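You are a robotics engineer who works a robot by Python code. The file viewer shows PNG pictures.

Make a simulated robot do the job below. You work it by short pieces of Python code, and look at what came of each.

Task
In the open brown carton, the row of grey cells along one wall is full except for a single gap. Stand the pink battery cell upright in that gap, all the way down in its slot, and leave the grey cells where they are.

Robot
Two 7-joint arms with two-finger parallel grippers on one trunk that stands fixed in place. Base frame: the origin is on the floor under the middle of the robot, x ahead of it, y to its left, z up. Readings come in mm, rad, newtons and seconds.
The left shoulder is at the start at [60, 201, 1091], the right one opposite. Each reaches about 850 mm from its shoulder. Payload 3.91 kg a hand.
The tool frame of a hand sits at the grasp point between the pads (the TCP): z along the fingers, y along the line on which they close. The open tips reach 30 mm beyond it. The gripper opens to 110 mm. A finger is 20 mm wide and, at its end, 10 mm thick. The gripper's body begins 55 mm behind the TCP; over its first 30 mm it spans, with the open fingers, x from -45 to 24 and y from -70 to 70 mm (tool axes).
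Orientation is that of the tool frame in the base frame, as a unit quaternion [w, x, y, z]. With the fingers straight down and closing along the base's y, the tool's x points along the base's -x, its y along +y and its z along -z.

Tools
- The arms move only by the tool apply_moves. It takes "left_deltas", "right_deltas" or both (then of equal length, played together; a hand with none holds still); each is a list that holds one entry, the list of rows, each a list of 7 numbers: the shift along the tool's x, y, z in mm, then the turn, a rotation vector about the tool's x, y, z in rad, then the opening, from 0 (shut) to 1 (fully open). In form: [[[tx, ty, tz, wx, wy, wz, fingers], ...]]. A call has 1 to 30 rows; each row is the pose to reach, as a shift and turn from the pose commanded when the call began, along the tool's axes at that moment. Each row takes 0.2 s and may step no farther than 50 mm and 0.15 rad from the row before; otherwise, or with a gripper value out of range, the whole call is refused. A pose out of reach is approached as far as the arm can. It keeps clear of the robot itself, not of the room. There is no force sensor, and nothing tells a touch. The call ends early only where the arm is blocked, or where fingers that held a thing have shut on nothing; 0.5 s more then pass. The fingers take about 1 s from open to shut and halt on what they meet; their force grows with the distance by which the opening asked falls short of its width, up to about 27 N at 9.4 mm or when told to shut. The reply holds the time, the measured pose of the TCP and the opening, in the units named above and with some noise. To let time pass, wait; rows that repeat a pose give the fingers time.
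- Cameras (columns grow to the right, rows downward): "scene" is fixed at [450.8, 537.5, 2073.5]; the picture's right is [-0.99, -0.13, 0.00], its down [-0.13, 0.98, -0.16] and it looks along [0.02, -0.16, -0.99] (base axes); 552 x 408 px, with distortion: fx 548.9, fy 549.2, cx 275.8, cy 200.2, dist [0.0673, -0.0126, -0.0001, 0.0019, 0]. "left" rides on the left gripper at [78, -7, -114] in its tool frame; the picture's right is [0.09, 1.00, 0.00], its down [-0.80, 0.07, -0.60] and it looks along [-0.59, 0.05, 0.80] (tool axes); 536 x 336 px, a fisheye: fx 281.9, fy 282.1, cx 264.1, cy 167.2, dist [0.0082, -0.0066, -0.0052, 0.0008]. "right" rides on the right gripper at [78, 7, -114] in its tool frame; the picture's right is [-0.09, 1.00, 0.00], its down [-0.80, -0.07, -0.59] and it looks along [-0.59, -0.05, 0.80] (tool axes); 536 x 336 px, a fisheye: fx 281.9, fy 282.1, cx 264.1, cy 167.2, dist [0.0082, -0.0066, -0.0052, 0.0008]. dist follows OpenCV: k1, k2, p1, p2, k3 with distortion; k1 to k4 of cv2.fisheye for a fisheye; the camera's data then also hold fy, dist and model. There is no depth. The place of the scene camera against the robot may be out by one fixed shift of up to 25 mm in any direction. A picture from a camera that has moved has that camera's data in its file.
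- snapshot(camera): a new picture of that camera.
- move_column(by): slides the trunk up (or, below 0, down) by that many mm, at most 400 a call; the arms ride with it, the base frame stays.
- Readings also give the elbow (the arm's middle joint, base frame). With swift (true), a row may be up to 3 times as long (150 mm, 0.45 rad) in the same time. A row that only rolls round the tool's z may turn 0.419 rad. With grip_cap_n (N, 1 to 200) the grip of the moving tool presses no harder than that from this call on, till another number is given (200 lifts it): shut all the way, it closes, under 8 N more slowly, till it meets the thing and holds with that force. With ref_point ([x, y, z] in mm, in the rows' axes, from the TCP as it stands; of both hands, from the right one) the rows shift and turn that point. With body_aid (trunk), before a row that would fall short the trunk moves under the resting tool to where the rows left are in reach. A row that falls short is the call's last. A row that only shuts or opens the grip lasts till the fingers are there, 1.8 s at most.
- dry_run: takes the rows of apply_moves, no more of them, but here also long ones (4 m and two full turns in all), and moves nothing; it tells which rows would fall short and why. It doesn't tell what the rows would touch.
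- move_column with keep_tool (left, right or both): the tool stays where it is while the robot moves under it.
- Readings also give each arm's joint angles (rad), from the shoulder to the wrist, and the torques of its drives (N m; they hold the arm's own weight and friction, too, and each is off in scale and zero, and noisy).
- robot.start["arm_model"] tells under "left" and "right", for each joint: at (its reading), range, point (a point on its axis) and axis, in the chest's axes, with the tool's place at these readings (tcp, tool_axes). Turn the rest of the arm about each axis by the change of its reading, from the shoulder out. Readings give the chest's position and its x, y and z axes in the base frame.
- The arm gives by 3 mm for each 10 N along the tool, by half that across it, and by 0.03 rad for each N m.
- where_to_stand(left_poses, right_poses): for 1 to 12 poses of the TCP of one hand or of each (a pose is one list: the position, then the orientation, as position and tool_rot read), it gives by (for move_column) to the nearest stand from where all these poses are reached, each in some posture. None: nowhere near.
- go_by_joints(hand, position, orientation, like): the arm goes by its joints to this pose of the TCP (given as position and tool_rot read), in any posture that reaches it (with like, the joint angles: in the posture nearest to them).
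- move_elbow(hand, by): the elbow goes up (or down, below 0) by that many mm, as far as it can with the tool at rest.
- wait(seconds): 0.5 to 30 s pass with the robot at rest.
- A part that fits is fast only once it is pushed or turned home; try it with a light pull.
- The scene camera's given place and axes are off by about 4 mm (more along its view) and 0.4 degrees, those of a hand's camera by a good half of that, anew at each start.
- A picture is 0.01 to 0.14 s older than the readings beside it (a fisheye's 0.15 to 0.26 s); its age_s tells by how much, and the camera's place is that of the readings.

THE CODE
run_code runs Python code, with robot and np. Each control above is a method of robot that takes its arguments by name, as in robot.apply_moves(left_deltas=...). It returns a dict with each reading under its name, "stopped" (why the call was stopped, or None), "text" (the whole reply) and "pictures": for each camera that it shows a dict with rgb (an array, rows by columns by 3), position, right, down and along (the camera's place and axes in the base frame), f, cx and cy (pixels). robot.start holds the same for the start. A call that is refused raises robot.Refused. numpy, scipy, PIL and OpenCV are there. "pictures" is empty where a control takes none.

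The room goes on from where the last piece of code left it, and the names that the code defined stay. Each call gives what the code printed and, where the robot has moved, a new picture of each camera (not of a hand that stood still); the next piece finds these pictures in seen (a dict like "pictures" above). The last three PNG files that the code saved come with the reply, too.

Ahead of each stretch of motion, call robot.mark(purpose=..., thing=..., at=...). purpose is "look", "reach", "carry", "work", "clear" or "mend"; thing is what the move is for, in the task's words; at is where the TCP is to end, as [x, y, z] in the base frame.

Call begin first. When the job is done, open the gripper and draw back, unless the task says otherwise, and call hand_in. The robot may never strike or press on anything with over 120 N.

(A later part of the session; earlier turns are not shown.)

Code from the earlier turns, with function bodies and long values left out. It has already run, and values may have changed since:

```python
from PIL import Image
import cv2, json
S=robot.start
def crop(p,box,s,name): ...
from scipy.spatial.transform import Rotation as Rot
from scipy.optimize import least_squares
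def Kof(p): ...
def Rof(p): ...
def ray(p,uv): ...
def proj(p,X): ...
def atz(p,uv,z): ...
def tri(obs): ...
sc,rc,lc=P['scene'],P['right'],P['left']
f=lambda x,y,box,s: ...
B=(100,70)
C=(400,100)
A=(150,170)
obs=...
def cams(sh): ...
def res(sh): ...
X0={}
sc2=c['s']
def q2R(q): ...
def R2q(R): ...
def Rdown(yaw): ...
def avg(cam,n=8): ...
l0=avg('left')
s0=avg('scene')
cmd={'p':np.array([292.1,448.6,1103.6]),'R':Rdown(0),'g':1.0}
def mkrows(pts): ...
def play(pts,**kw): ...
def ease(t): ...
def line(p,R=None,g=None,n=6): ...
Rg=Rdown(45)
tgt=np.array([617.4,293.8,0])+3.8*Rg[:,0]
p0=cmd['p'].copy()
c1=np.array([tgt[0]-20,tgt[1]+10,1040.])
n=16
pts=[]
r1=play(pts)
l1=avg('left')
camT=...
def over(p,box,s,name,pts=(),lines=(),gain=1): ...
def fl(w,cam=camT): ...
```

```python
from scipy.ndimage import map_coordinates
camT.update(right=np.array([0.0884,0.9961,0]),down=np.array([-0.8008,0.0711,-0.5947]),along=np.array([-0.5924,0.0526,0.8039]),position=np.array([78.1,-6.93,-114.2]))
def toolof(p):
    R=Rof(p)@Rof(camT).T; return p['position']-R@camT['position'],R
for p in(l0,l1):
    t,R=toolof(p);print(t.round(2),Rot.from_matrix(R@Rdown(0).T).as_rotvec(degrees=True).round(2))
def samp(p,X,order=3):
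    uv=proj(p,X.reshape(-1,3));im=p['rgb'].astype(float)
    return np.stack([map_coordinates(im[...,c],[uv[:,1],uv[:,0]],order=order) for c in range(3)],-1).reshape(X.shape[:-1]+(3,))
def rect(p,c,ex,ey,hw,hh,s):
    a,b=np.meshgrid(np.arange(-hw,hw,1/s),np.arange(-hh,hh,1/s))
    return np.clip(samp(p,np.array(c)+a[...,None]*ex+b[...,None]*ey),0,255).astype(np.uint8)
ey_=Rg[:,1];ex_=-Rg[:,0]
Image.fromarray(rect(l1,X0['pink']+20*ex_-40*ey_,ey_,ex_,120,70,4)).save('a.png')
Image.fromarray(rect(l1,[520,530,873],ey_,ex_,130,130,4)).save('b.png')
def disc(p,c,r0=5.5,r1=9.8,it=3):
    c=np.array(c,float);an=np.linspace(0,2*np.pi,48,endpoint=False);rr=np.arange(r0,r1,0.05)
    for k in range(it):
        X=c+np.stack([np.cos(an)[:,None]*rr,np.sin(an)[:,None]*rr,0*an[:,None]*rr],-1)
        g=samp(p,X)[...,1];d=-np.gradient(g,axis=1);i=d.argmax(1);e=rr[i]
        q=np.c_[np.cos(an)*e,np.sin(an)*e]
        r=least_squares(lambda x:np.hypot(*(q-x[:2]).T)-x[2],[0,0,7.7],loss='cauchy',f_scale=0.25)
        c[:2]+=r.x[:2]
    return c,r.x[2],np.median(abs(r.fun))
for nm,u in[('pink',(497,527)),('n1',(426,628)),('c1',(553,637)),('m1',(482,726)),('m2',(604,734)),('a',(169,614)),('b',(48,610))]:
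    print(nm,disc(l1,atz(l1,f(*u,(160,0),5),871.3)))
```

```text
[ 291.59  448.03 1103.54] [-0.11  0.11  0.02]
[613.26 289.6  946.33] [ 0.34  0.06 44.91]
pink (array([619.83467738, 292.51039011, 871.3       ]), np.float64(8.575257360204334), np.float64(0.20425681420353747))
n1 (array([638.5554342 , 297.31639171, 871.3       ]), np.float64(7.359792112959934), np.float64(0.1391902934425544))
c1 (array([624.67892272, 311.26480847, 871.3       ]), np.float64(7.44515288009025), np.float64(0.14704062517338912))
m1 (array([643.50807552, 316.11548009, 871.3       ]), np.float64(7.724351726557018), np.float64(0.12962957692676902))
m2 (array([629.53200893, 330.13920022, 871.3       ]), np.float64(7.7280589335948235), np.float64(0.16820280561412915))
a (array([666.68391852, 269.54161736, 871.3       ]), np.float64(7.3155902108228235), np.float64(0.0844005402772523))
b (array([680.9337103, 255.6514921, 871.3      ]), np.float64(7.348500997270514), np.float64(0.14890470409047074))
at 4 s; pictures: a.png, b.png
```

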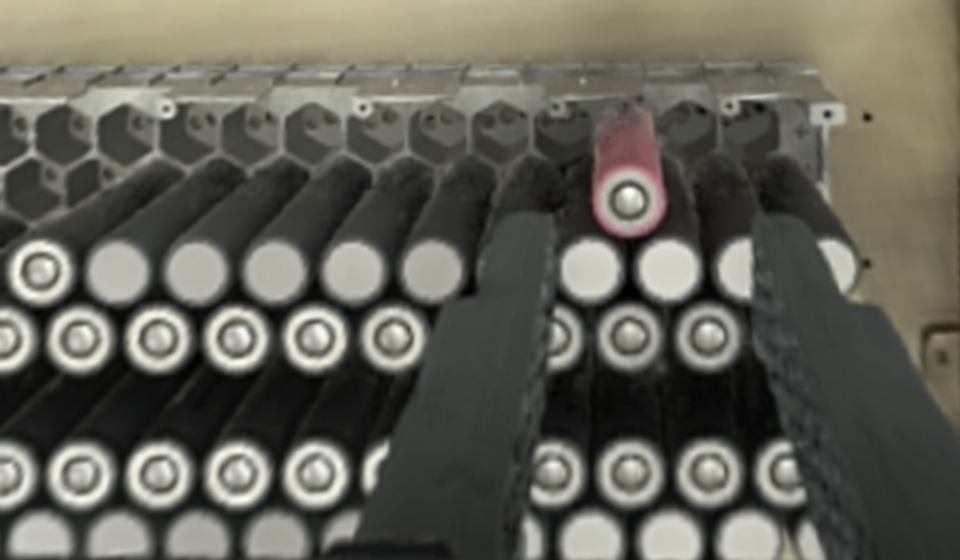

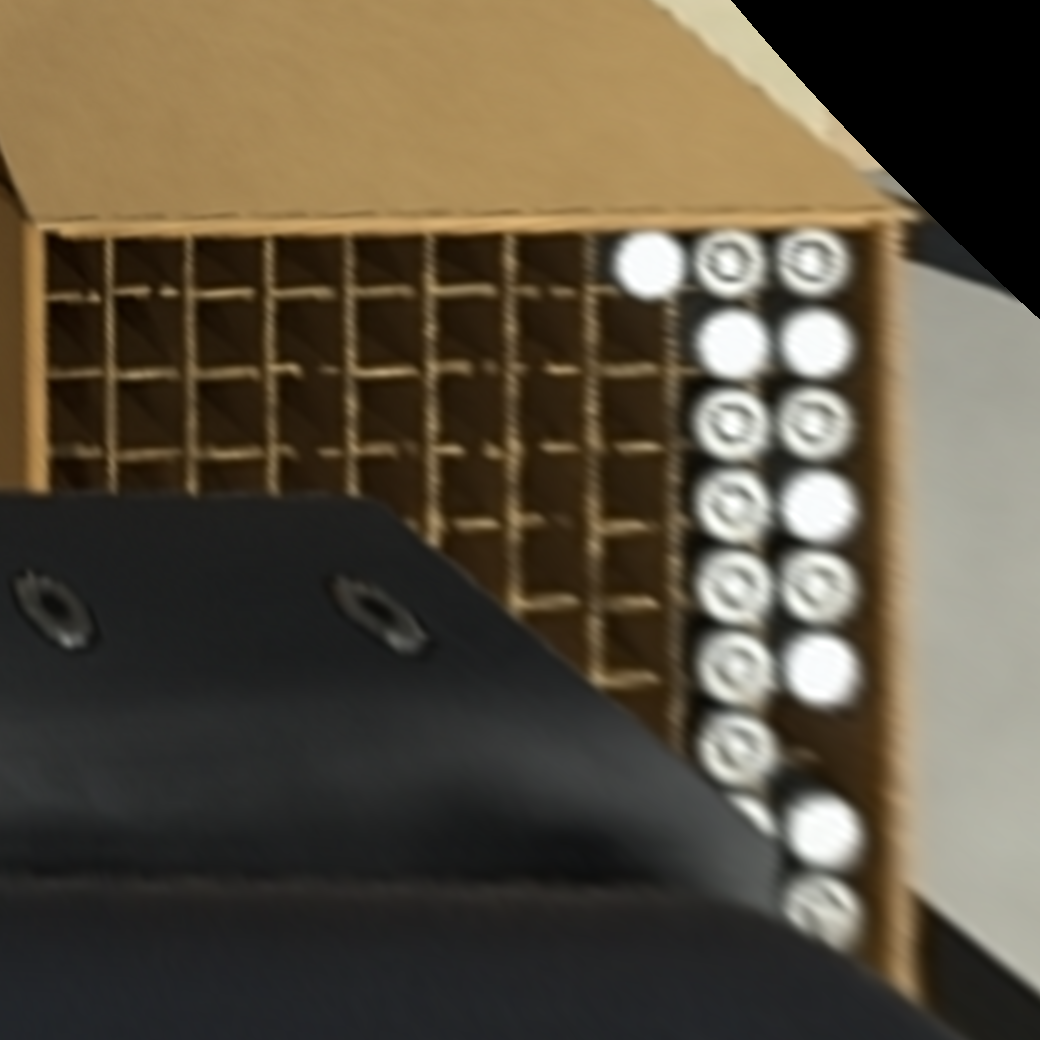

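```python
s0b=dict(s0);s0b['position']=sc2['position']
V={'s':s0b,'r':rc,'l0':l0,'l1':l1}
O={}
def add(nm,v,guess,**kw):
    c,rad,e=disc(V[v],guess,**kw)
    if e<0.5 and np.linalg.norm(c-guess)<5: O.setdefault(nm,{})[v]=proj(V[v],c)
    else: print('skip',nm,v,round(e,2),(c-guess).round(1))
ur=(X0['g7']-X0['g0'])/7;ur[2]=0;uc=np.array([ur[1],-ur[0],0])
for row,ids in[(0,[0,1,2,3,4,5,7,8,9]),(1,range(10)),(2,[0,8,9])]:
    for i in ids:
        g=X0['g0']+i*ur+row*uc;nm=('C',row,i)
        add(nm,'s',g)
        if i<=(7 if row==0 else 5): add(nm,'l0',g)
        if i<=(7 if row==0 else 6):
            px=813+i*1.4-row*83;py=261+i*81.6+row*1
            add(nm,'l1',np.array([520,530,873.])+(px/4-130)*ey_+(py/4-130)*ex_)
tr=np.array([-0.7071,0.7071,0])*19.5;tc=np.array([0.7071,0.7071,0])*16.9
for row,ids in[(1,[-7.5,-6.5,-5.5,-4.5,-3.5,-2.5,-.5,.5]),(2,[-7,-6,-5,-4,-3,0,1]),(4,[-7,-6,-5,-4,0,1])]:
    for i in ids:
        nm=('T',row,i);add(nm,'s',X0['pink']+i*tr+row*tc);add(nm,'l1',np.array([619.8,292.5,871.3])+i*tr*1.008+row*tc)
O[('T',0,0)]={'s':np.array(f(682,558,B,6)),'r':np.array(f(255,455,C,6)),'l1':proj(l1,[619.83,292.51,871.3])}
O[('T',1,.5)]['r']=np.array(f(305,465,C,6))
for k in['c2','c3','c4','c5','c6','k1','k2']: O[('T' if k[0]=='c' else 'K',k,0)]={a:np.array(b) for a,b in obs[k]}
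O[('K','k1',0)]['l1']=proj(l1,np.array([520,530,873.])+(30/4-130)*ey_+(222/4-130)*ex_)
O[('H',1,0)]={'s':np.array(f(436,137,A,5)),'r':np.array(f(354,127,C,6)),'l1':np.array(f(921,438,(160,0),5))}
O[('H',2,0)]={'s':np.array(f(349,201,A,5)),'r':np.array(f(414,231,C,6)),'l1':np.array(f(869,657,(160,0),5))}
FG=[([10,55,30],f(216,131,(335,105),8)),([-10,55,30],f(153,352,(335,105),8)),([10,-55,30],f(393,117,(120,90),8)),([-10,-55,30],f(417,353,(120,90),8)),
    ([10,18.05,30],f(722,203,(180,80),6)),([-10,18.05,30],f(692,382,(180,80),6)),([10,-18.05,30],f(326,171,(180,80),6))]
def pert(p,x):
    q=dict(p);R=Rof(p);q['position']=p['position']+R@x[:3];R2=R@Rot.from_rotvec(x[3:6]).as_matrix()
    q['right'],q['down'],q['along']=R2.T;return q
def bundle():
    names=[k for k in O if len(O[k])>1];lv=[v for v in V if v[0]=='l']
    Xi=np.array([tri([(V[v],u) for v,u in O[k].items()])[0] for k in names])
    nb=18+6*len(lv)
    idx={v:([i for i,k in enumerate(names) if v in O[k]],np.array([O[k][v] for k in names if v in O[k]])) for v in V}
    def getc(x):
        c={'s':pert(V['s'],x[0:6]),'r':pert(V['r'],x[6:12])}
        for j,v in enumerate(lv): c[v]=pert(pert(V[v],x[18+6*j:24+6*j]),x[12:18])
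        return c
    def rs(x):
        c=getc(x);X=x[nb:].reshape(-1,3);o=[]
        for v in V:
            if len(idx[v][0]): o.append(((proj(c[v],X[idx[v][0]])-idx[v][1])/(0.35 if v=='r' else 0.2)).ravel())
        ct=pert(camT,x[12:18]);o.append(((proj(ct,[a for a,b in FG])-[b for a,b in FG])/0.8).ravel())
        o+=[x[0:3]/15,x[3:6]/0.007,x[6:9]/2.5,x[9:12]/0.004,x[12:15]/[2,2,3.5],x[15:18]/0.004]
        for j in range(len(lv)): o+=[x[18+6*j:21+6*j]/0.5,x[21+6*j:24+6*j]/0.002]
        for t in'CT':
            z=X[[i for i,k in enumerate(names) if k[0]==t],2];o.append((z-z.mean())/0.2)
        return np.concatenate(o)
    x0=np.r_[np.zeros(nb),Xi.ravel()]
    r=least_squares(rs,x0,loss='soft_l1',x_scale=np.r_[np.tile([1,1,1,.003,.003,.003],nb//6),np.ones(Xi.size)])
    print('cost',r.cost,len(r.fun));print(r.x[:nb].reshape(-1,6).round(4))
    return getc(r.x),pert(camT,r.x[12:18]),dict(zip(names,r.x[nb:].reshape(-1,3))),r.x
Cc,ct,XX,xb=bundle()
print('cam in tool',ct['position'],(proj(ct,[a for a,b in FG])-[b for a,b in FG]).round(1))
for k,v in XX.items():print(k,v.round(1))
def tool2(p):
    R=Rof(p)@Rof(ct).T; return p['position']-R@ct['position'],R
t,R=tool2(Cc['l1']);print(t,Rot.from_matrix(R@Rdown(45).T).as_rotvec(degrees=True));print('pink in tool',R.T@(XX[('T',0,0)]-t), Rg.T@(XX[('T',0,0)]-t))
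```

```text
cost 18.734018796658773 308
[[-3.4259e+00  1.8783e+00  2.3281e+00  2.2000e-03 -2.0000e-04 -6.2000e-03]
 [-1.8501e+00  6.5110e-01  8.2250e-01 -2.7000e-03 -1.8000e-03 -1.0000e-03]
 [-5.7540e-01  1.5990e-01  4.6139e+00 -2.1000e-03 -2.0000e-04 -3.4000e-03]
 [ 1.3120e-01  2.5050e-01 -1.8900e-02 -1.8000e-03  1.1000e-03 -2.0000e-04]
 [ 9.7500e-02 -2.6010e-01 -2.8000e-03  1.3000e-03 -3.0000e-04 -2.0000e-04]]
cam in tool [  75.18785074   -7.24917556 -110.585874  ] [[ 0.2 -0.7]
 [-0.5  0.5]
 [ 0.3 -0.1]
 [-0.   1.1]
 [-0.3 -0.3]
 [-0.6  0.4]
 [ 0.2 -0.5]]
('C', 0, 0) [428.2 528.8 873.9]
('C', 0, 1) [442.  542.7 874. ]
('C', 0, 2) [455.7 556.9 873.9]
('C', 0, 3) [469.4 571.3 874. ]
('C', 0, 4) [483.  585.4 874. ]
('C', 0, 5) [496.9 599.7 874. ]
('C', 0, 7) [524.  628.4 874. ]
('C', 1, 0) [442.7 515.  873.9]
('C', 1, 1) [456.1 529.2 873.9]
('C', 1, 2) [469.9 543.3 873.8]
('C', 1, 3) [483.8 557.3 873.9]
('C', 1, 4) [497.3 571.6 873.9]
('C', 1, 5) [511.1 585.6 873.9]
('C', 1, 6) [524.5 600.1 873.9]
('C', 2, 0) [456.9 501.3 873.9]
('T', 1, -7.5) [739.  202.4 868. ]
('T', 1, -6.5) [725.3 216.2 868. ]
('T', 1, -5.5) [711.3 230.1 868. ]
('T', 1, -4.5) [697.3 243.6 868. ]
('T', 1, -3.5) [683.3 257.5 868. ]
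('T', 1, -2.5) [669.  271.3 868. ]
('T', 1, -0.5) [640.8 298.9 868. ]
('T', 1, 0.5) [626.9 312.8 868. ]
('T', 2, -7) [743.9 221.2 868. ]
('T', 2, -6) [730.  235.1 868. ]
('T', 2, -5) [715.8 248.8 868. ]
('T', 2, -4) [701.8 262.7 868. ]
('T', 2, -3) [687.9 276.4 868. ]
('T', 2, 0) [645.7 317.7 868. ]
('T', 2, 1) [631.7 331.7 868. ]
('T', 4, -7) [768.  245.5 867.9]
('T', 4, -6) [754.  259.3 867.9]
('T', 4, -5) [739.8 273.2 868. ]
('T', 4, -4) [725.9 287.  868. ]
('T', 4, 0) [669.6 342.2 868. ]
('T', 4, 1) [655.8 356.1 868. ]
('T', 0, 0) [622.1 294.1 868. ]
('T', 'c2', 0) [613.2 326.4 868. ]
('T', 'c3', 0) [599.4 340.2 868. ]
('T', 'c4', 0) [618.  345.2 867.9]
('T', 'c5', 0) [622.4 364.4 868. ]
('T', 'c6', 0) [646.4 388.6 868. ]
('K', 'k1', 0) [556.4 386.7 875.6]
('K', 'k2', 0) [697.3 532.5 877.7]
('H', 1, 0) [564.6 352.6 800.5]
('H', 2, 0) [600.1 388.  800.1]
[612.98539426 289.36019687 946.07910277] [ 0.20897244  0.21539178 -0.09551511]
pink in tool [-9.75305503 -3.48616872 78.06232669] [-9.74138557 -3.09353985 78.08032865]
at 4 s; pictures: none, as the robot has not moved
```

```python
pk=XX[('T',0,0)].copy()
want=pk+4*Rg[:,0];want[2]=905
robot.mark(purpose='reach',thing='pink battery cell',at=[float(want[0]),float(want[1]),885.])
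r2=play(line(cmd['p']+(want-t),g=30/110,n=5))
l2=avg('left');V['l2']=l2
c2=pert(l2,xb[12:18]);t,R=tool2(c2);print(t,Rot.from_matrix(R@Rdown(45).T).as_rotvec(degrees=True))
d=disc(c2,pk);print(d,Rg.T@(d[0]-t))
over(l2,(180,60,360,210),6,'a.png',lines=fl(r2['left_gripper_width'],ct),pts=[proj(c2,pk)],gain=1.3)
```

```text
stopped None cmd [621.  293.  903.9] meas [619.0, 293.5, 903.9] [-0.003, -0.381, 0.925, 0.002] w 30.1 tq [-6.2, -22.45, 1.57, -3.96, 0.09, 0.04, 0.01]
[619.03618437 291.85291925 906.54407013] [ 0.11253609  0.31322071 -0.22495972]
(array([623.35685477, 293.01042991, 867.99877412]), np.float64(8.485234031266796), np.float64(0.15341474850443237)) [-3.87365897 -2.2366917  38.54529601]
at 6 s; pictures: scene, left, a.png
```

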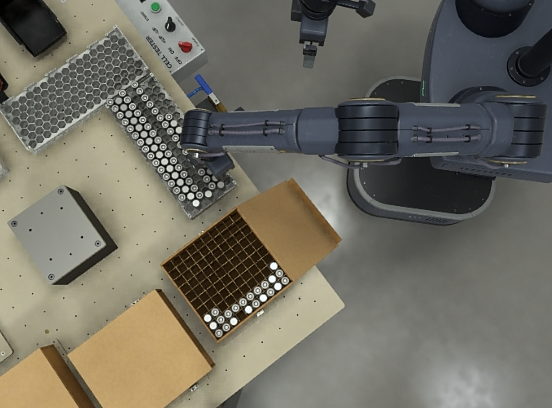

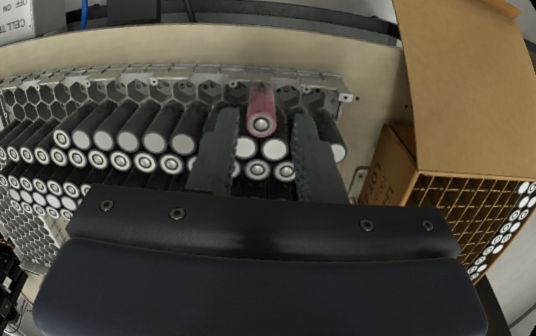

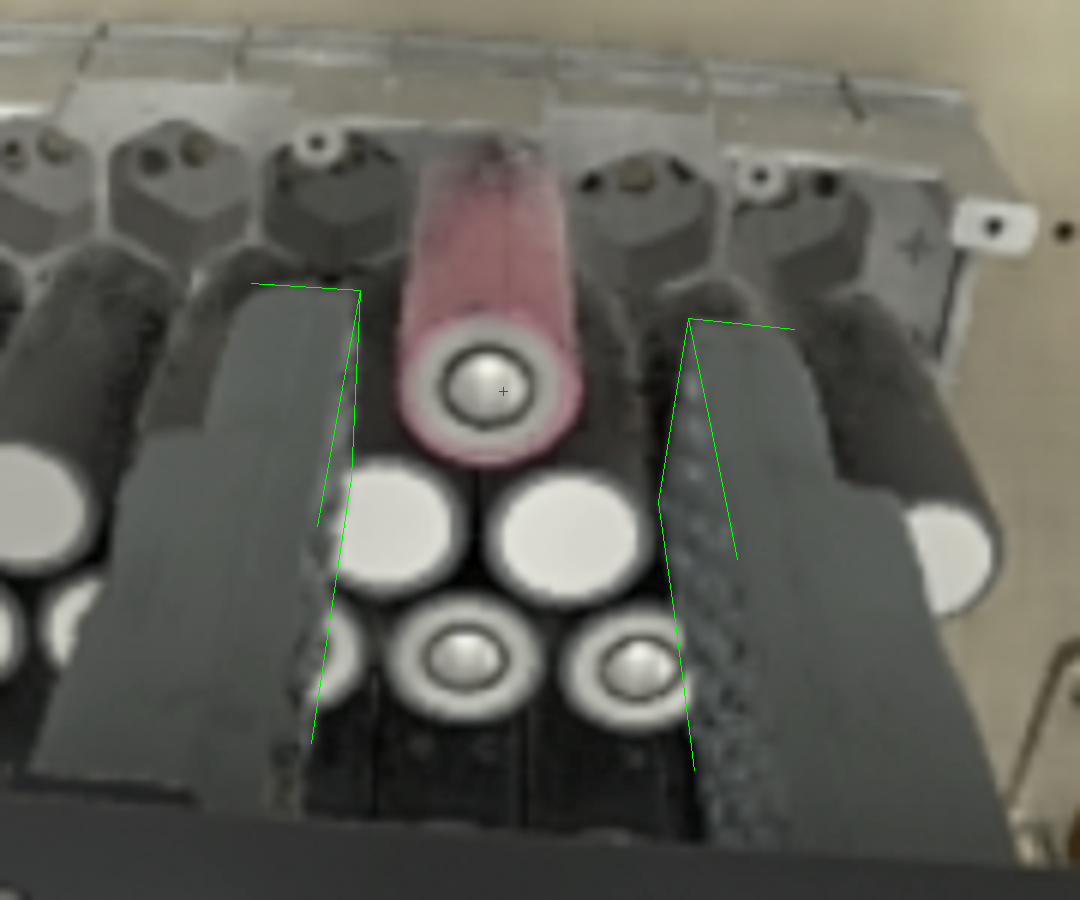

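```python
def addview(v,cam,keys,off=np.zeros(3)):
    for k in keys:
        g=XX[k]+off;c,rad,e=disc(cam,g)
        ok=e<0.35 and np.linalg.norm(c-g)<3.5
        print(k,(c-g).round(2),round(rad,2),round(e,2),ok)
        if ok:O[k][v]=proj(cam,c)
addview('l2',c2,[('T',0,0)]+[('T',1,i) for i in[-7.5,-6.5,-5.5,-4.5,-3.5,-2.5,.5]]+[('T',2,i) for i in[-7,-6,-5,-4,-3,0]]+[('C',0,0),('C',1,0),('C',2,0),('C',1,1),('C',1,2),('C',0,1),('C',0,3)],np.array([1.2,-1,0]))
O[('H',1,0)]['l2']=np.array(f(1064,232,(180,60),6))
Cc,ct,XX,xb=bundle()
for v in['l0','l1','l2']:
    t,R=tool2(Cc[v]);print(t.round(2),Rot.from_matrix(R@Rdown(45).T).as_rotvec(degrees=True).round(2))
pk=XX[('T',0,0)];print(pk,'pink in tool',R.T@(pk-t), Rg.T@(pk-t));print(Rg.T@(XX[('T',1,.5)]-t),Rg.T@(XX[('T',1,-.5)]-t),XX[('C',0,5)],ct['position'])
```

```text
('T', 0, 0) [ 0.08 -0.04  0.  ] 8.49 0.16 True
('T', 1, -7.5) [-0.87  0.66  0.  ] 7.57 0.12 True
('T', 1, -6.5) [-0.73  0.52  0.  ] 7.23 0.18 True
('T', 1, -5.5) [-0.62  0.37  0.  ] 7.3 0.15 True
('T', 1, -4.5) [-0.69  0.55  0.  ] 7.11 0.1 True
('T', 1, -3.5) [-0.41  0.41  0.  ] 7.2 0.15 True
('T', 1, -2.5) [-0.37  0.31  0.  ] 7.21 0.1 True
('T', 1, 0.5) [-0.05  0.08  0.  ] 7.24 0.09 True
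('T', 2, -7) [-0.82  0.5   0.  ] 7.62 0.22 True
('T', 2, -6) [-0.8   0.36  0.  ] 7.71 0.14 True
('T', 2, -5) [-0.44  0.43  0.  ] 7.55 0.1 True
('T', 2, -4) [-0.56  0.26  0.  ] 7.57 0.07 True
('T', 2, -3) [-0.49  0.44  0.  ] 7.5 0.09 True
('T', 2, 0) [-0.07  0.59  0.  ] 7.97 0.27 True
('C', 0, 0) [0. 0. 0.] 5.5 0.0 True
('C', 1, 0) [ 2.25 -2.57  0.  ] 7.83 0.38 False
('C', 2, 0) [ 1.96 -1.7   0.  ] 7.82 0.18 True
('C', 1, 1) [ 1.85 -2.16  0.  ] 8.01 0.17 True
('C', 1, 2) [ 2.01 -2.58  0.  ] 8.51 0.21 True
('C', 0, 1) [ 1.46 -1.93  0.  ] 8.05 0.44 False
('C', 0, 3) [ 1.54 -2.16  0.  ] 8.41 0.18 True
cost 32.000535742060435 354
[[-2.2393e+00  1.7613e+00  4.4440e-01  2.0000e-03 -1.7000e-03 -5.8000e-03]
 [-2.3584e+00  7.2740e-01  1.0554e+00 -3.1000e-03 -2.2000e-03 -1.0000e-03]
 [-5.7940e-01  2.0460e-01  4.5807e+00 -1.8000e-03 -1.0000e-04 -3.9000e-03]
 [ 1.8260e-01  2.2600e-01 -1.6600e-02 -1.7000e-03  1.3000e-03 -1.0000e-04]
 [-3.3220e-01 -4.5010e-01  5.1000e-01  5.0000e-04 -1.7000e-03 -1.0000e-04]
 [ 4.6620e-01  9.8500e-02 -5.9760e-01  7.0000e-04  1.1000e-03 -4.0000e-04]]
[ 291.91  448.43 1103.82] [ -0.05  -0.   -44.93]
[613.62 289.15 945.61] [ 0.2   0.14 -0.15]
[618.34 291.97 907.03] [ 0.1   0.37 -0.17]
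[623.00454278 293.77928663 867.15310279] pink in tool [-4.7120085  -2.23768325 39.85002529] [-4.57608341 -2.01933857 39.87751871]
[-21.30110171   8.01498595  39.88386699] [-21.36391621 -11.66510466  39.8838535 ] [497.54657118 600.35482589 872.88429731] [  75.17134007   -7.25166122 -110.6390787 ]
at 6 s; pictures: none, as the robot has not moved
```

```python
del O[('C',0,0)]['l2']
r3=play(line(cmd['p']+Rg@np.array([-0.3,-2.1,23.5]),n=4))
l3=avg('left');V['l3']=l3
c3=pert(l3,xb[12:18]);t,R=tool2(c3);print(t,Rot.from_matrix(R@Rdown(45).T).as_rotvec(degrees=True))
d=disc(c3,pk);print(d,Rg.T@(d[0]-t))
over(l3,(180,60,360,210),6,'a.png',lines=fl(r3['left_gripper_width'],ct),pts=[proj(c3,pk)],gain=1.3)
```

```text
stopped None cmd [622.7 291.7 880.4] meas [620.5, 292.1, 881.4] [-0.003, -0.381, 0.925, 0.002] w 30.1 tq [-6.3, -21.82, 1.57, -4.29, 0.13, 0.19, 0.01]
[619.93450318 292.0117417  883.07808032] [ 0.07042171  0.33843412 -0.17624342]
(array([622.98978736, 294.83153146, 867.15310279]), np.float64(8.700442972811903), np.float64(0.15891803985453823)) [-4.15430463 -0.16651971 15.92497753]
at 7 s; pictures: scene, left, a.png
```

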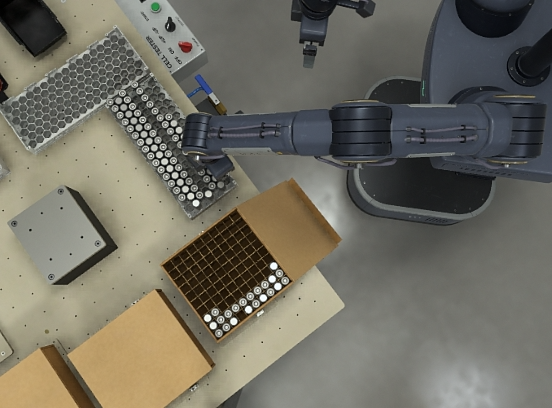

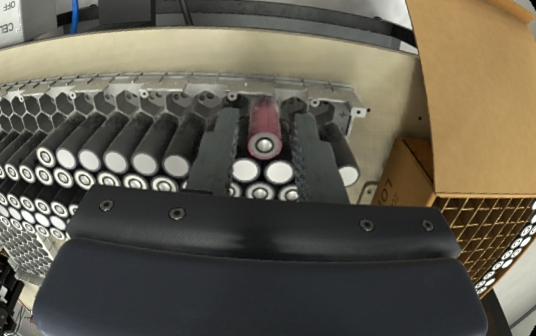

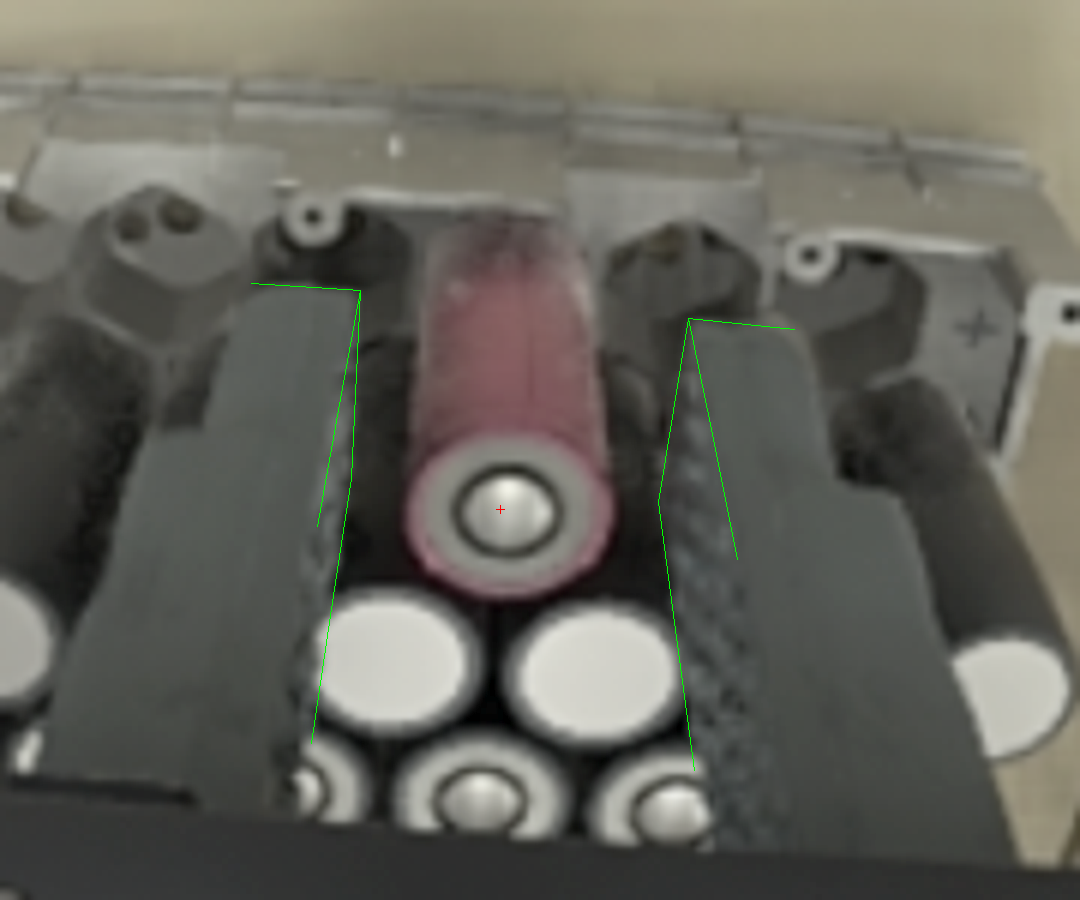

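```python
r4=play([(cmd['p'],cmd['R'],0.0)],grip_cap_n=22)
l4=avg('left')
c4=pert(l4,xb[12:18]);t,R=tool2(c4);print(t,Rot.from_matrix(R@Rdown(45).T).as_rotvec(degrees=True))
d=disc(c4,pk);print(d,Rg.T@(d[0]-t))
over(l4,(180,60,360,210),6,'a.png',lines=fl(r4['left_gripper_width'],ct),pts=[proj(c4,pk)],gain=1.3)
```

```text
stopped None cmd [622.7 291.7 880.4] meas [620.7, 291.6, 881.5] [0.001, -0.382, 0.924, 0.0] w 16.9 tq [-6.94, -21.6, 1.62, -4.1, 0.11, 0.17, 0.07]
[621.12901001 291.6813548  882.06707376] [ 0.05363535 -0.01228267 -0.17134972]
(array([623.72438734, 294.10037477, 867.15310279]), np.float64(8.647920832180137), np.float64(0.10090303637166897)) [-3.54571433 -0.12470348 14.91397097]
at 8 s; pictures: scene, left, a.png
```

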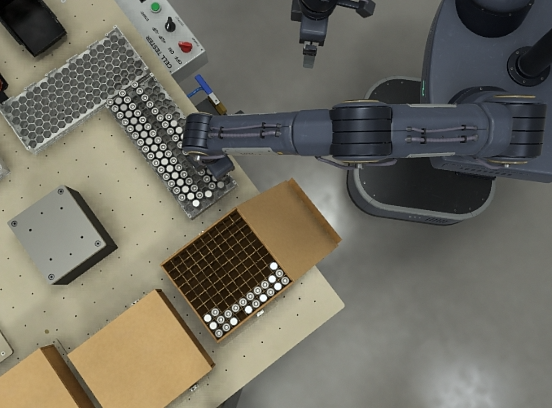

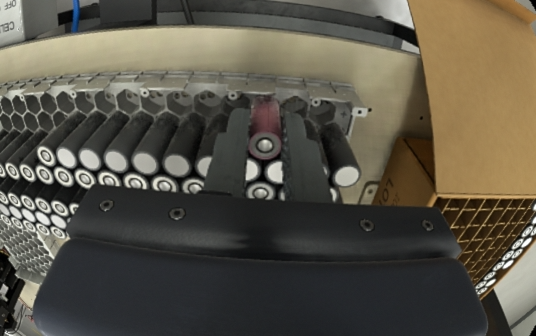

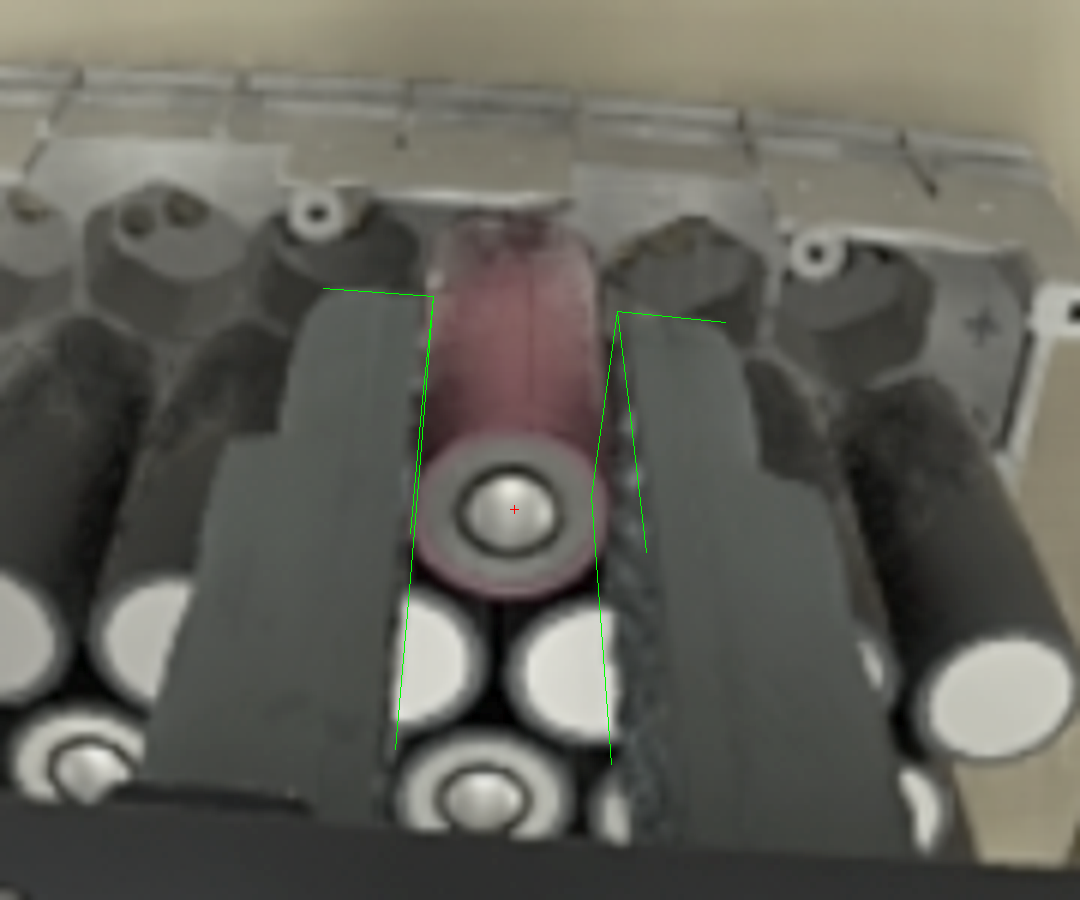

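```python
gap=(XX[('C',0,5)]+XX[('C',0,7)])/2;print(gap)
hov=gap+3.9*Rg[:,0];hov[2]=964.5
hc=hov+np.array([1.8,0.3,-1.5])
p0=cmd['p'].copy();up=np.array([0,0,1.])
pts=[(p0+up*h+Rg[:,0]*o,Rg,0.) for h,o in[(3,0),(10,0),(21,0),(36,0.3),(54,0.8),(73,1)]]
a=pts[-1][0];b=a+up*55;c_=hc+up*35+(a-hc)*[.1,.1,0];n=14
for i in range(1,n+1):
    u=i/n;s=u+u*u-u**3
    pts.append(((1-s)**3*a+3*s*(1-s)**2*b+3*s*s*(1-s)*c_+s**3*hc,Rg,0.))
print(np.array([p[0] for p in pts]).round(0), max(np.linalg.norm(a[0]-b[0]) for a,b in zip(pts,pts[1:])))
dr=robot.dry_run(left_deltas=mkrows(pts))['text'];print(dr)
if 'every row is in reach' in dr:
    robot.mark(purpose='carry',thing='pink battery cell',at=[float(hov[0]),float(hov[1]),909.])
    r5=play(pts)
    l5=avg('left');V['l5']=l5
    c5=pert(l5,xb[12:18]);t,R=tool2(c5);print(t,Rot.from_matrix(R@Rdown(45).T).as_rotvec(degrees=True))
    over(l5,(180,30,360,180),6,'a.png',pts=[proj(c5,XX[k]) for k in XX if k[0]=='C'],gain=1.3)
```

```text
[511.13981937 614.75562614 872.85356273]
[[623. 292. 883.]
 [623. 292. 890.]
 [623. 292. 901.]
 [622. 292. 916.]
 [622. 291. 934.]
 [622. 291. 953.]
 [620. 296. 965.]
 [615. 311. 975.]
 [606. 337. 983.]
 [594. 371. 989.]
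 [580. 412. 991.]
 [565. 455. 992.]
 [550. 497. 990.]
 [538. 533. 986.]
 [527. 563. 981.]
 [520. 585. 976.]
 [515. 600. 971.]
 [512. 608. 967.]
 [511. 611. 964.]
 [510. 612. 963.]] 45.47197743058668
every row is in reach
stopped stopped in row 15 (left hand): the held thing left the tool; the commanded pose is now the measured one cmd [510.2 612.3 963. ] meas [532.8, 540.4, 987.0] [-0.001, -0.383, 0.924, 0.0] w 0.2 tq [-4.75, -21.91, 1.73, -4.37, 0.22, 0.13, 0.0]
[533.35471833 539.57718784 986.91235855] [-0.06326186  0.1385914   0.08923885]
at 11 s; pictures: scene, left, a.png
```

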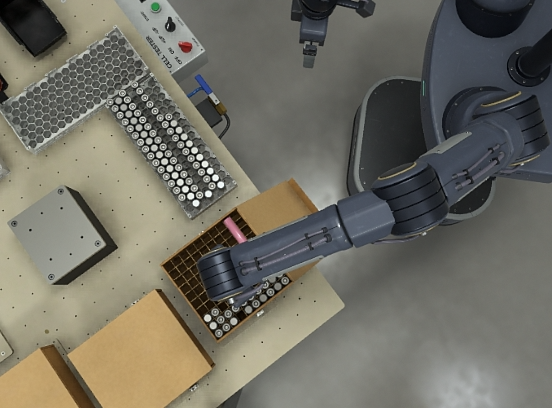

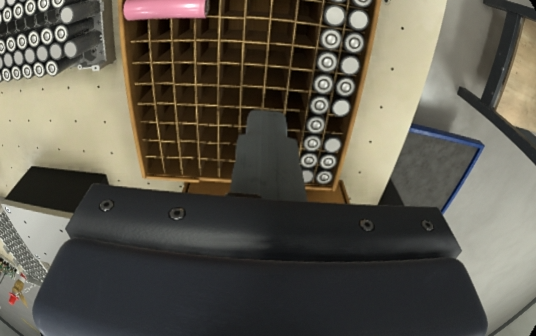

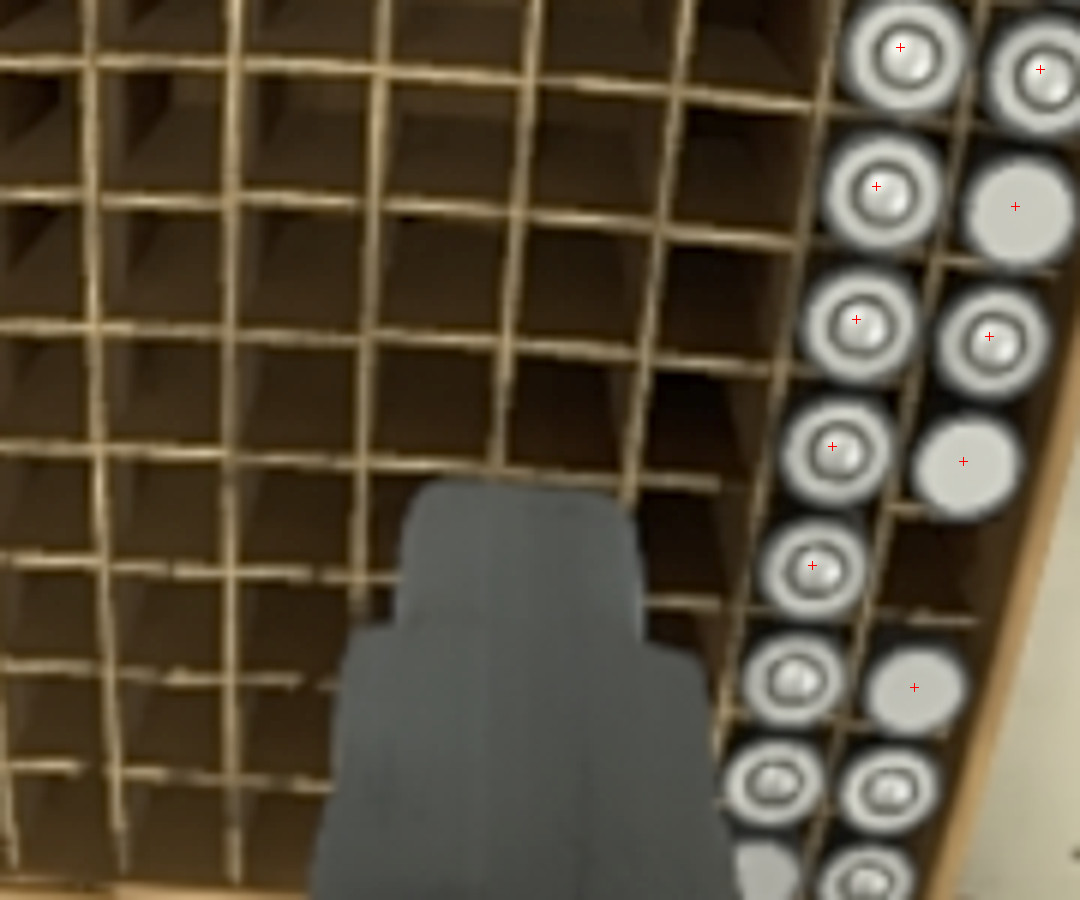

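```python
print(r5['text'])
cmd['p']=(np.array(r5['left_position'])+t)/2;cmd['R']=Rg;cmd['g']=0
s5=avg('scene')
crop(s5,(190,190,290,280),9,'a.png')
crop(l5,(90,0,250,90),7,'b.png')
crop(s5,(100,70,250,230),6,'c.png')
```

```text
clock: 11.1
left_position: [532.8, 540.4, 987.0]
left_tool_rot: [-0.001, -0.383, 0.924, 0.0]
left_gripper_width: 0.2
left_joint angles: [0.508, 0.784, -0.07, 0.878, -0.257, 1.302, 0.281]
left_joint torques: [-4.75, -21.91, 1.73, -4.37, 0.22, 0.13, 0.0]
left_elbow: [267.8, 394.7, 1276.0]
right_position: [444.0, 39.5, 1047.1]
right_tool_rot: [-0.001, 0.0, 1.0, -0.001]
right_gripper_width: 109.8
right_joint angles: [-0.51, 0.726, 0.19, 1.487, -0.429, 1.199, 0.878]
right_joint torques: [-4.48, -13.12, 1.71, -4.0, 0.03, -0.01, -0.05]
right_elbow: [255.9, -184.7, 1368.6]
left joints allow a turn about the tool's z of: [3.491, -2.967]
trunk travel left (down, up): [-535.0, 55.0]
chest position: [2.7, 2.1, 1090.8]
chest axes: [[1.0, 0.0, -0.0022], [0.0, 1.0, -0.0012], [0.0022, 0.0012, 1.0]]
stopped in row 15 (left hand): the held thing left the tool; the commanded pose is now the measured one
at 11 s; pictures: a.png, b.png, c.png
```

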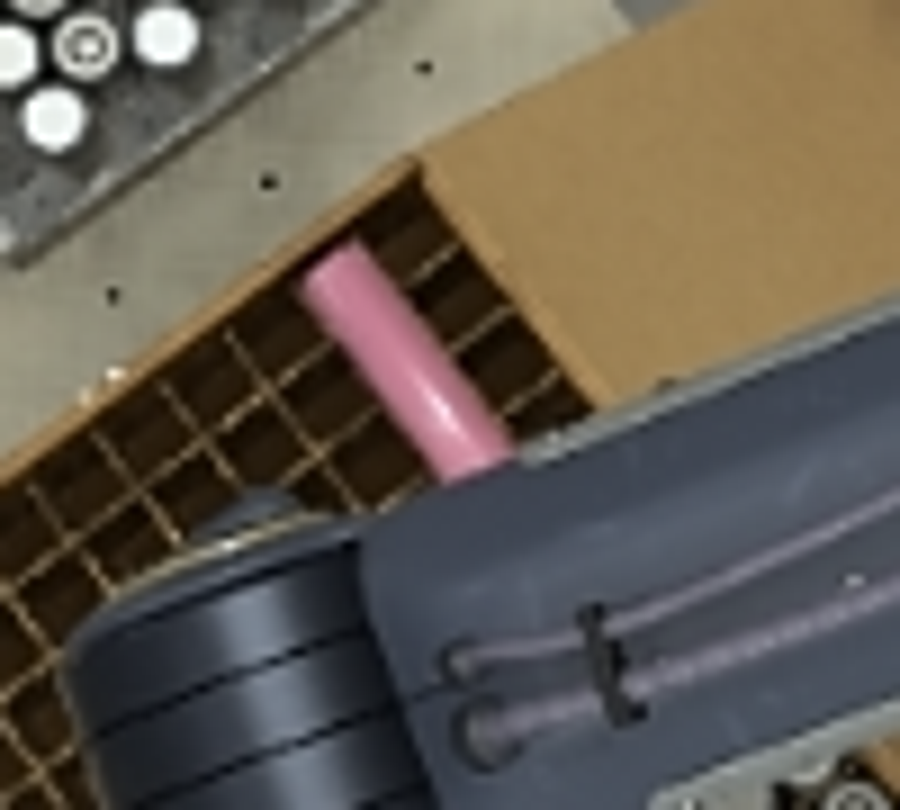

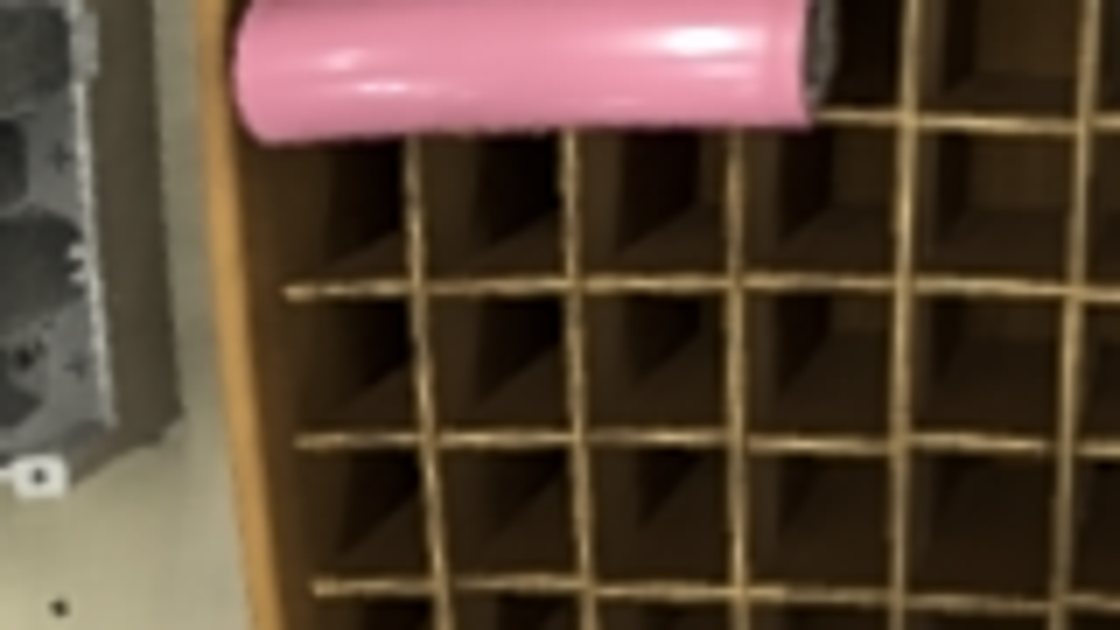

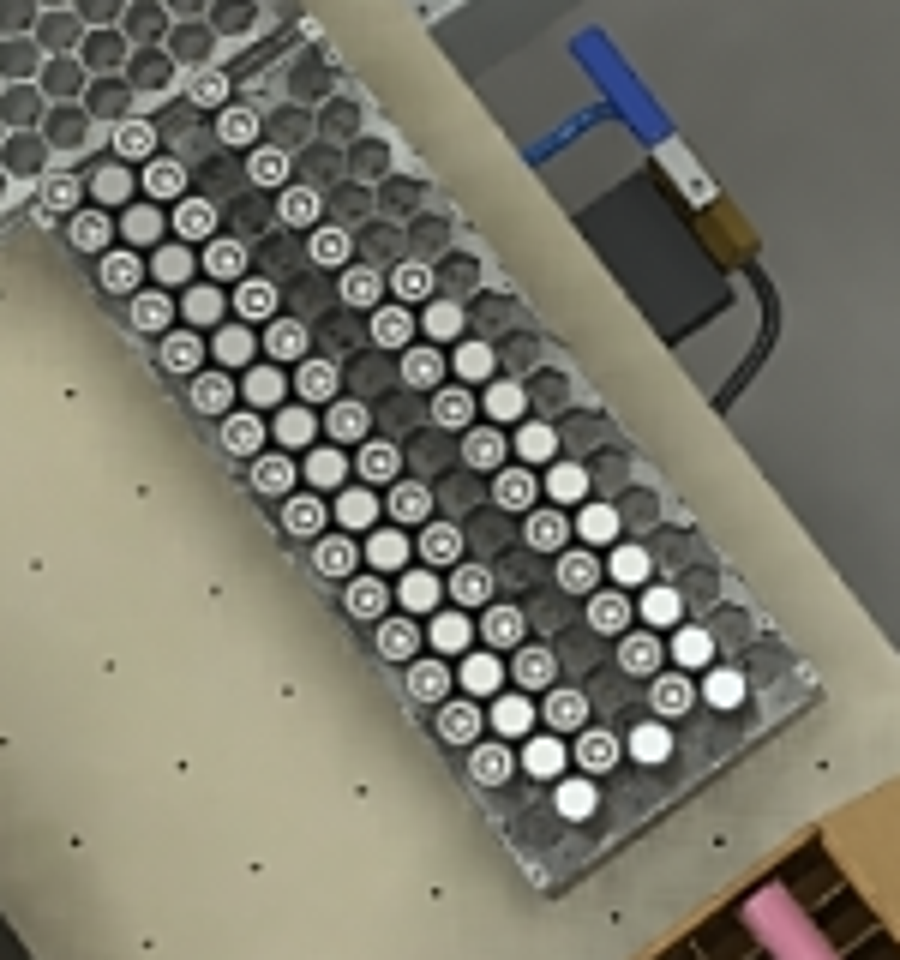

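```python
ur=(XX[('C',0,7)]-XX[('C',0,0)])/7;ur[2]=0;uc=np.array([ur[1],-ur[0],0])
for k in O:
    if k[0]=='C' and k not in XX: XX[k]=XX[('C',0,0)]+k[2]*ur+k[1]*uc
addview('l5',c5,[('C',0,i) for i in[1,2,3,4,5,7,8,9]]+[('C',1,i) for i in range(1,9)],np.array([-.3,1,0]))
del V['l3']
Cc,ct,XX,xb=bundle()
t,R=tool2(Cc['l5']);print(t)
ks=[k for k in XX if k[0]=='C']
def gfit(x):
    er=np.array([np.cos(x[2]),np.sin(x[2])]);ec=np.array([er[1],-er[0]])
    return np.array([x[:2]+x[3]*(k[2]*er+k[1]*ec)-XX[k][:2] for k in ks]).ravel()
g=least_squares(gfit,[428,529,.8,19.8]);print(g.x,np.degrees(g.x[2]),g.fun.reshape(-1,2).round(2).T)
zc=np.mean([XX[k][2] for k in ks]);G0=np.r_[g.x[:2],zc];er=np.array([np.cos(g.x[2]),np.sin(g.x[2]),0]);ec=np.array([-er[1],er[0],0]);pit=g.x[3];print(zc)
def gridscore(cam,z,dx=0,dy=0,rows=np.arange(2.5,9),cols=np.arange(2.5,5)):
    pts=[G0+(i*pit+dx)*er+(-j*pit+dy)*ec for i in cols for j in np.arange(2.5,9,.05)]+[G0+(i*pit+dx)*er+(-j*pit+dy)*ec for j in rows for i in np.arange(2,4.5,.05)]
    pts=np.array(pts);pts[:,2]=z;return samp(cam,pts,1)[:,0].mean()
for z in np.arange(858,872,1.):print(z,round(gridscore(Cc['l5'],z),1),round(gridscore(Cc['l1'],z,cols=[.5,1.5,2.5]),1),round(gridscore(Cc['l2'],z,cols=[.5,1.5]),1))
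```

```text
('C', 0, 1) [0.   0.81 0.  ] 7.26 0.09 True
('C', 0, 2) [0.23 0.58 0.  ] 7.59 0.07 True
('C', 0, 3) [0.2  0.68 0.  ] 7.35 0.15 True
('C', 0, 4) [0.27 0.4  0.  ] 7.69 0.11 True
('C', 0, 5) [0.32 0.44 0.  ] 7.44 0.18 True
('C', 0, 7) [0.51 0.04 0.  ] 7.53 0.13 True
('C', 0, 8) [ 0.61 -0.39  0.  ] 7.72 0.15 True
('C', 0, 9) [ 0.49 -0.35  0.  ] 7.84 0.11 True
('C', 1, 1) [0.11 0.59 0.  ] 7.23 0.07 True
('C', 1, 2) [0.09 0.61 0.  ] 7.55 0.1 True
('C', 1, 3) [-0.03  0.74  0.  ] 7.66 0.09 True
('C', 1, 4) [0.28 0.46 0.  ] 7.58 0.12 True
('C', 1, 5) [0.27 0.65 0.  ] 7.67 0.12 True
('C', 1, 6) [0.46 0.21 0.  ] 7.68 0.17 True
('C', 1, 7) [ 0.49 -0.49  0.  ] 7.74 0.14 True
('C', 1, 8) [ 0.35 -0.35  0.  ] 7.89 0.11 True
cost 31.45186833570123 402
[[-2.1433e+00  6.2124e+00 -3.2658e+00  4.9000e-03 -1.7000e-03 -5.2000e-03]
 [-2.6898e+00  5.6280e-01  1.0390e+00 -2.8000e-03 -2.1000e-03 -1.0000e-03]
 [-7.2120e-01  2.0740e-01  4.4710e+00 -1.8000e-03  7.0000e-04 -3.7000e-03]
 [ 3.5180e-01  1.0510e-01 -4.9000e-02 -9.0000e-04  3.4000e-03  5.0000e-04]
 [-2.5730e-01 -3.2620e-01  6.9070e-01  7.0000e-04 -2.7000e-03  4.0000e-04]
 [ 4.6300e-01  1.2930e-01 -3.1200e-01  9.0000e-04  5.0000e-04  1.0000e-04]
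 [-2.2590e-01 -7.5700e-02 -2.1690e-01 -5.0000e-04  3.0000e-04 -2.2000e-03]]
[533.42649783 539.35217731 987.08477994]
[428.56260474 530.51446846   0.80249639  19.84094199] 45.9796563661376 [[ 0.05  0.14  0.04  0.09  0.06 -0.09  0.1  -0.06  0.04 -0.16  0.11  0.03
  -0.03 -0.   -0.13  0.   -0.05  0.04 -0.19]
 [-0.11  0.03  0.13 -0.13  0.06 -0.11 -0.28  0.04 -0.06 -0.03 -0.03  0.02
   0.1   0.06  0.05  0.11  0.22  0.02 -0.09]]
872.0520989032506
858.0 62.9 46.9 48.1
859.0 65.2 47.2 46.6
860.0 68.5 47.7 46.4
861.0 73.7 48.0 46.5
862.0 80.3 49.4 47.0
863.0 88.4 52.9 49.9
864.0 97.4 60.7 56.6
865.0 106.2 70.6 66.2
866.0 114.1 77.7 69.9
867.0 118.7 80.6 67.3
868.0 119.8 76.5 66.3
869.0 116.6 67.9 63.7
870.0 108.9 57.0 55.2
871.0 98.6 50.2 50.3
at 11 s; pictures: none, as the robot has not moved
```

```python
zd=867.0;RC=9.1;LC=65.
sC=dict(Cc['s']);sC['rgb']=s5['rgb']
def cyl(cam,b,a,L=LC,r=RC):
    a=a/np.linalg.norm(a);n1=np.cross(a,[0.3,0.5,0.8]);n1/=np.linalg.norm(n1);n2=np.cross(a,n1)
    an=np.linspace(0,2*np.pi,41);ring=r*(np.cos(an)[:,None]*n1+np.sin(an)[:,None]*n2)
    v=cam['position']-b;v=v-a*(v@a);D=np.linalg.norm(v);v/=D;w=np.cross(a,v);c=r/D;s=np.sqrt(1-c*c)
    ls=[proj(cam,b+ring),proj(cam,b+a*L+ring)]
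    for sg in(1,-1): ls.append(proj(cam,b+r*(c*v+sg*s*w)+np.linspace(0,L,10)[:,None]*a))
    return ls
def pinkness(im): im=im.astype(float);return (im[...,0]+im[...,2])/2-im[...,1]
def silres(cam,uvs,b,a):
    d=ray(cam,np.array(uvs));n=np.cross(d,a);n/=np.linalg.norm(n,axis=1)[:,None]
    return np.abs(n@(b-cam['position']))-RC
eL=[f(x,y,(90,0),7) for x,y in[(290,143),(400,137),(500,133),(650,129),(780,129)]]
eS=[f(x,y,(190,190),9) for x,y in[(310,297),(375,385),(435,472),(365,250),(435,345),(505,440)]]
def rs(x):
    a=np.cos(x[1])*ec+np.sin(x[1])*er;b=G0+x[0]*er-9.4*pit*ec;b[2]=x[2]
    return np.r_[silres(Cc['l5'],eL,b,a)/.2,silres(sC,eS,b,a)/.8,(x[2]-zd-RC)/.5]
r=least_squares(rs,[22,0,876]);print(r.x,r.fun.round(1))
x=r.x;aL=np.cos(x[1])*ec+np.sin(x[1])*er;bL=G0+x[0]*er-9.4*pit*ec;bL[2]=x[2];print(bL,aL)
over(l5,(90,0,250,60),7,'a.png',lines=cyl(Cc['l5'],bL,aL))
over(s5,(200,195,270,255),12,'b.png',lines=cyl(sC,bL,aL))
```

```text
[2.01120544e+01 1.37509843e-02 8.76325004e+02] [ 0.1  0.6  0.7  0.2 -0.1 -1.8 -1.6 -0.5  0.9  0.6  0.4  0.5]
[576.65310316 415.37212246 876.32500417] [-0.70946968  0.70473596  0.        ]
at 11 s; pictures: a.png, b.png
```

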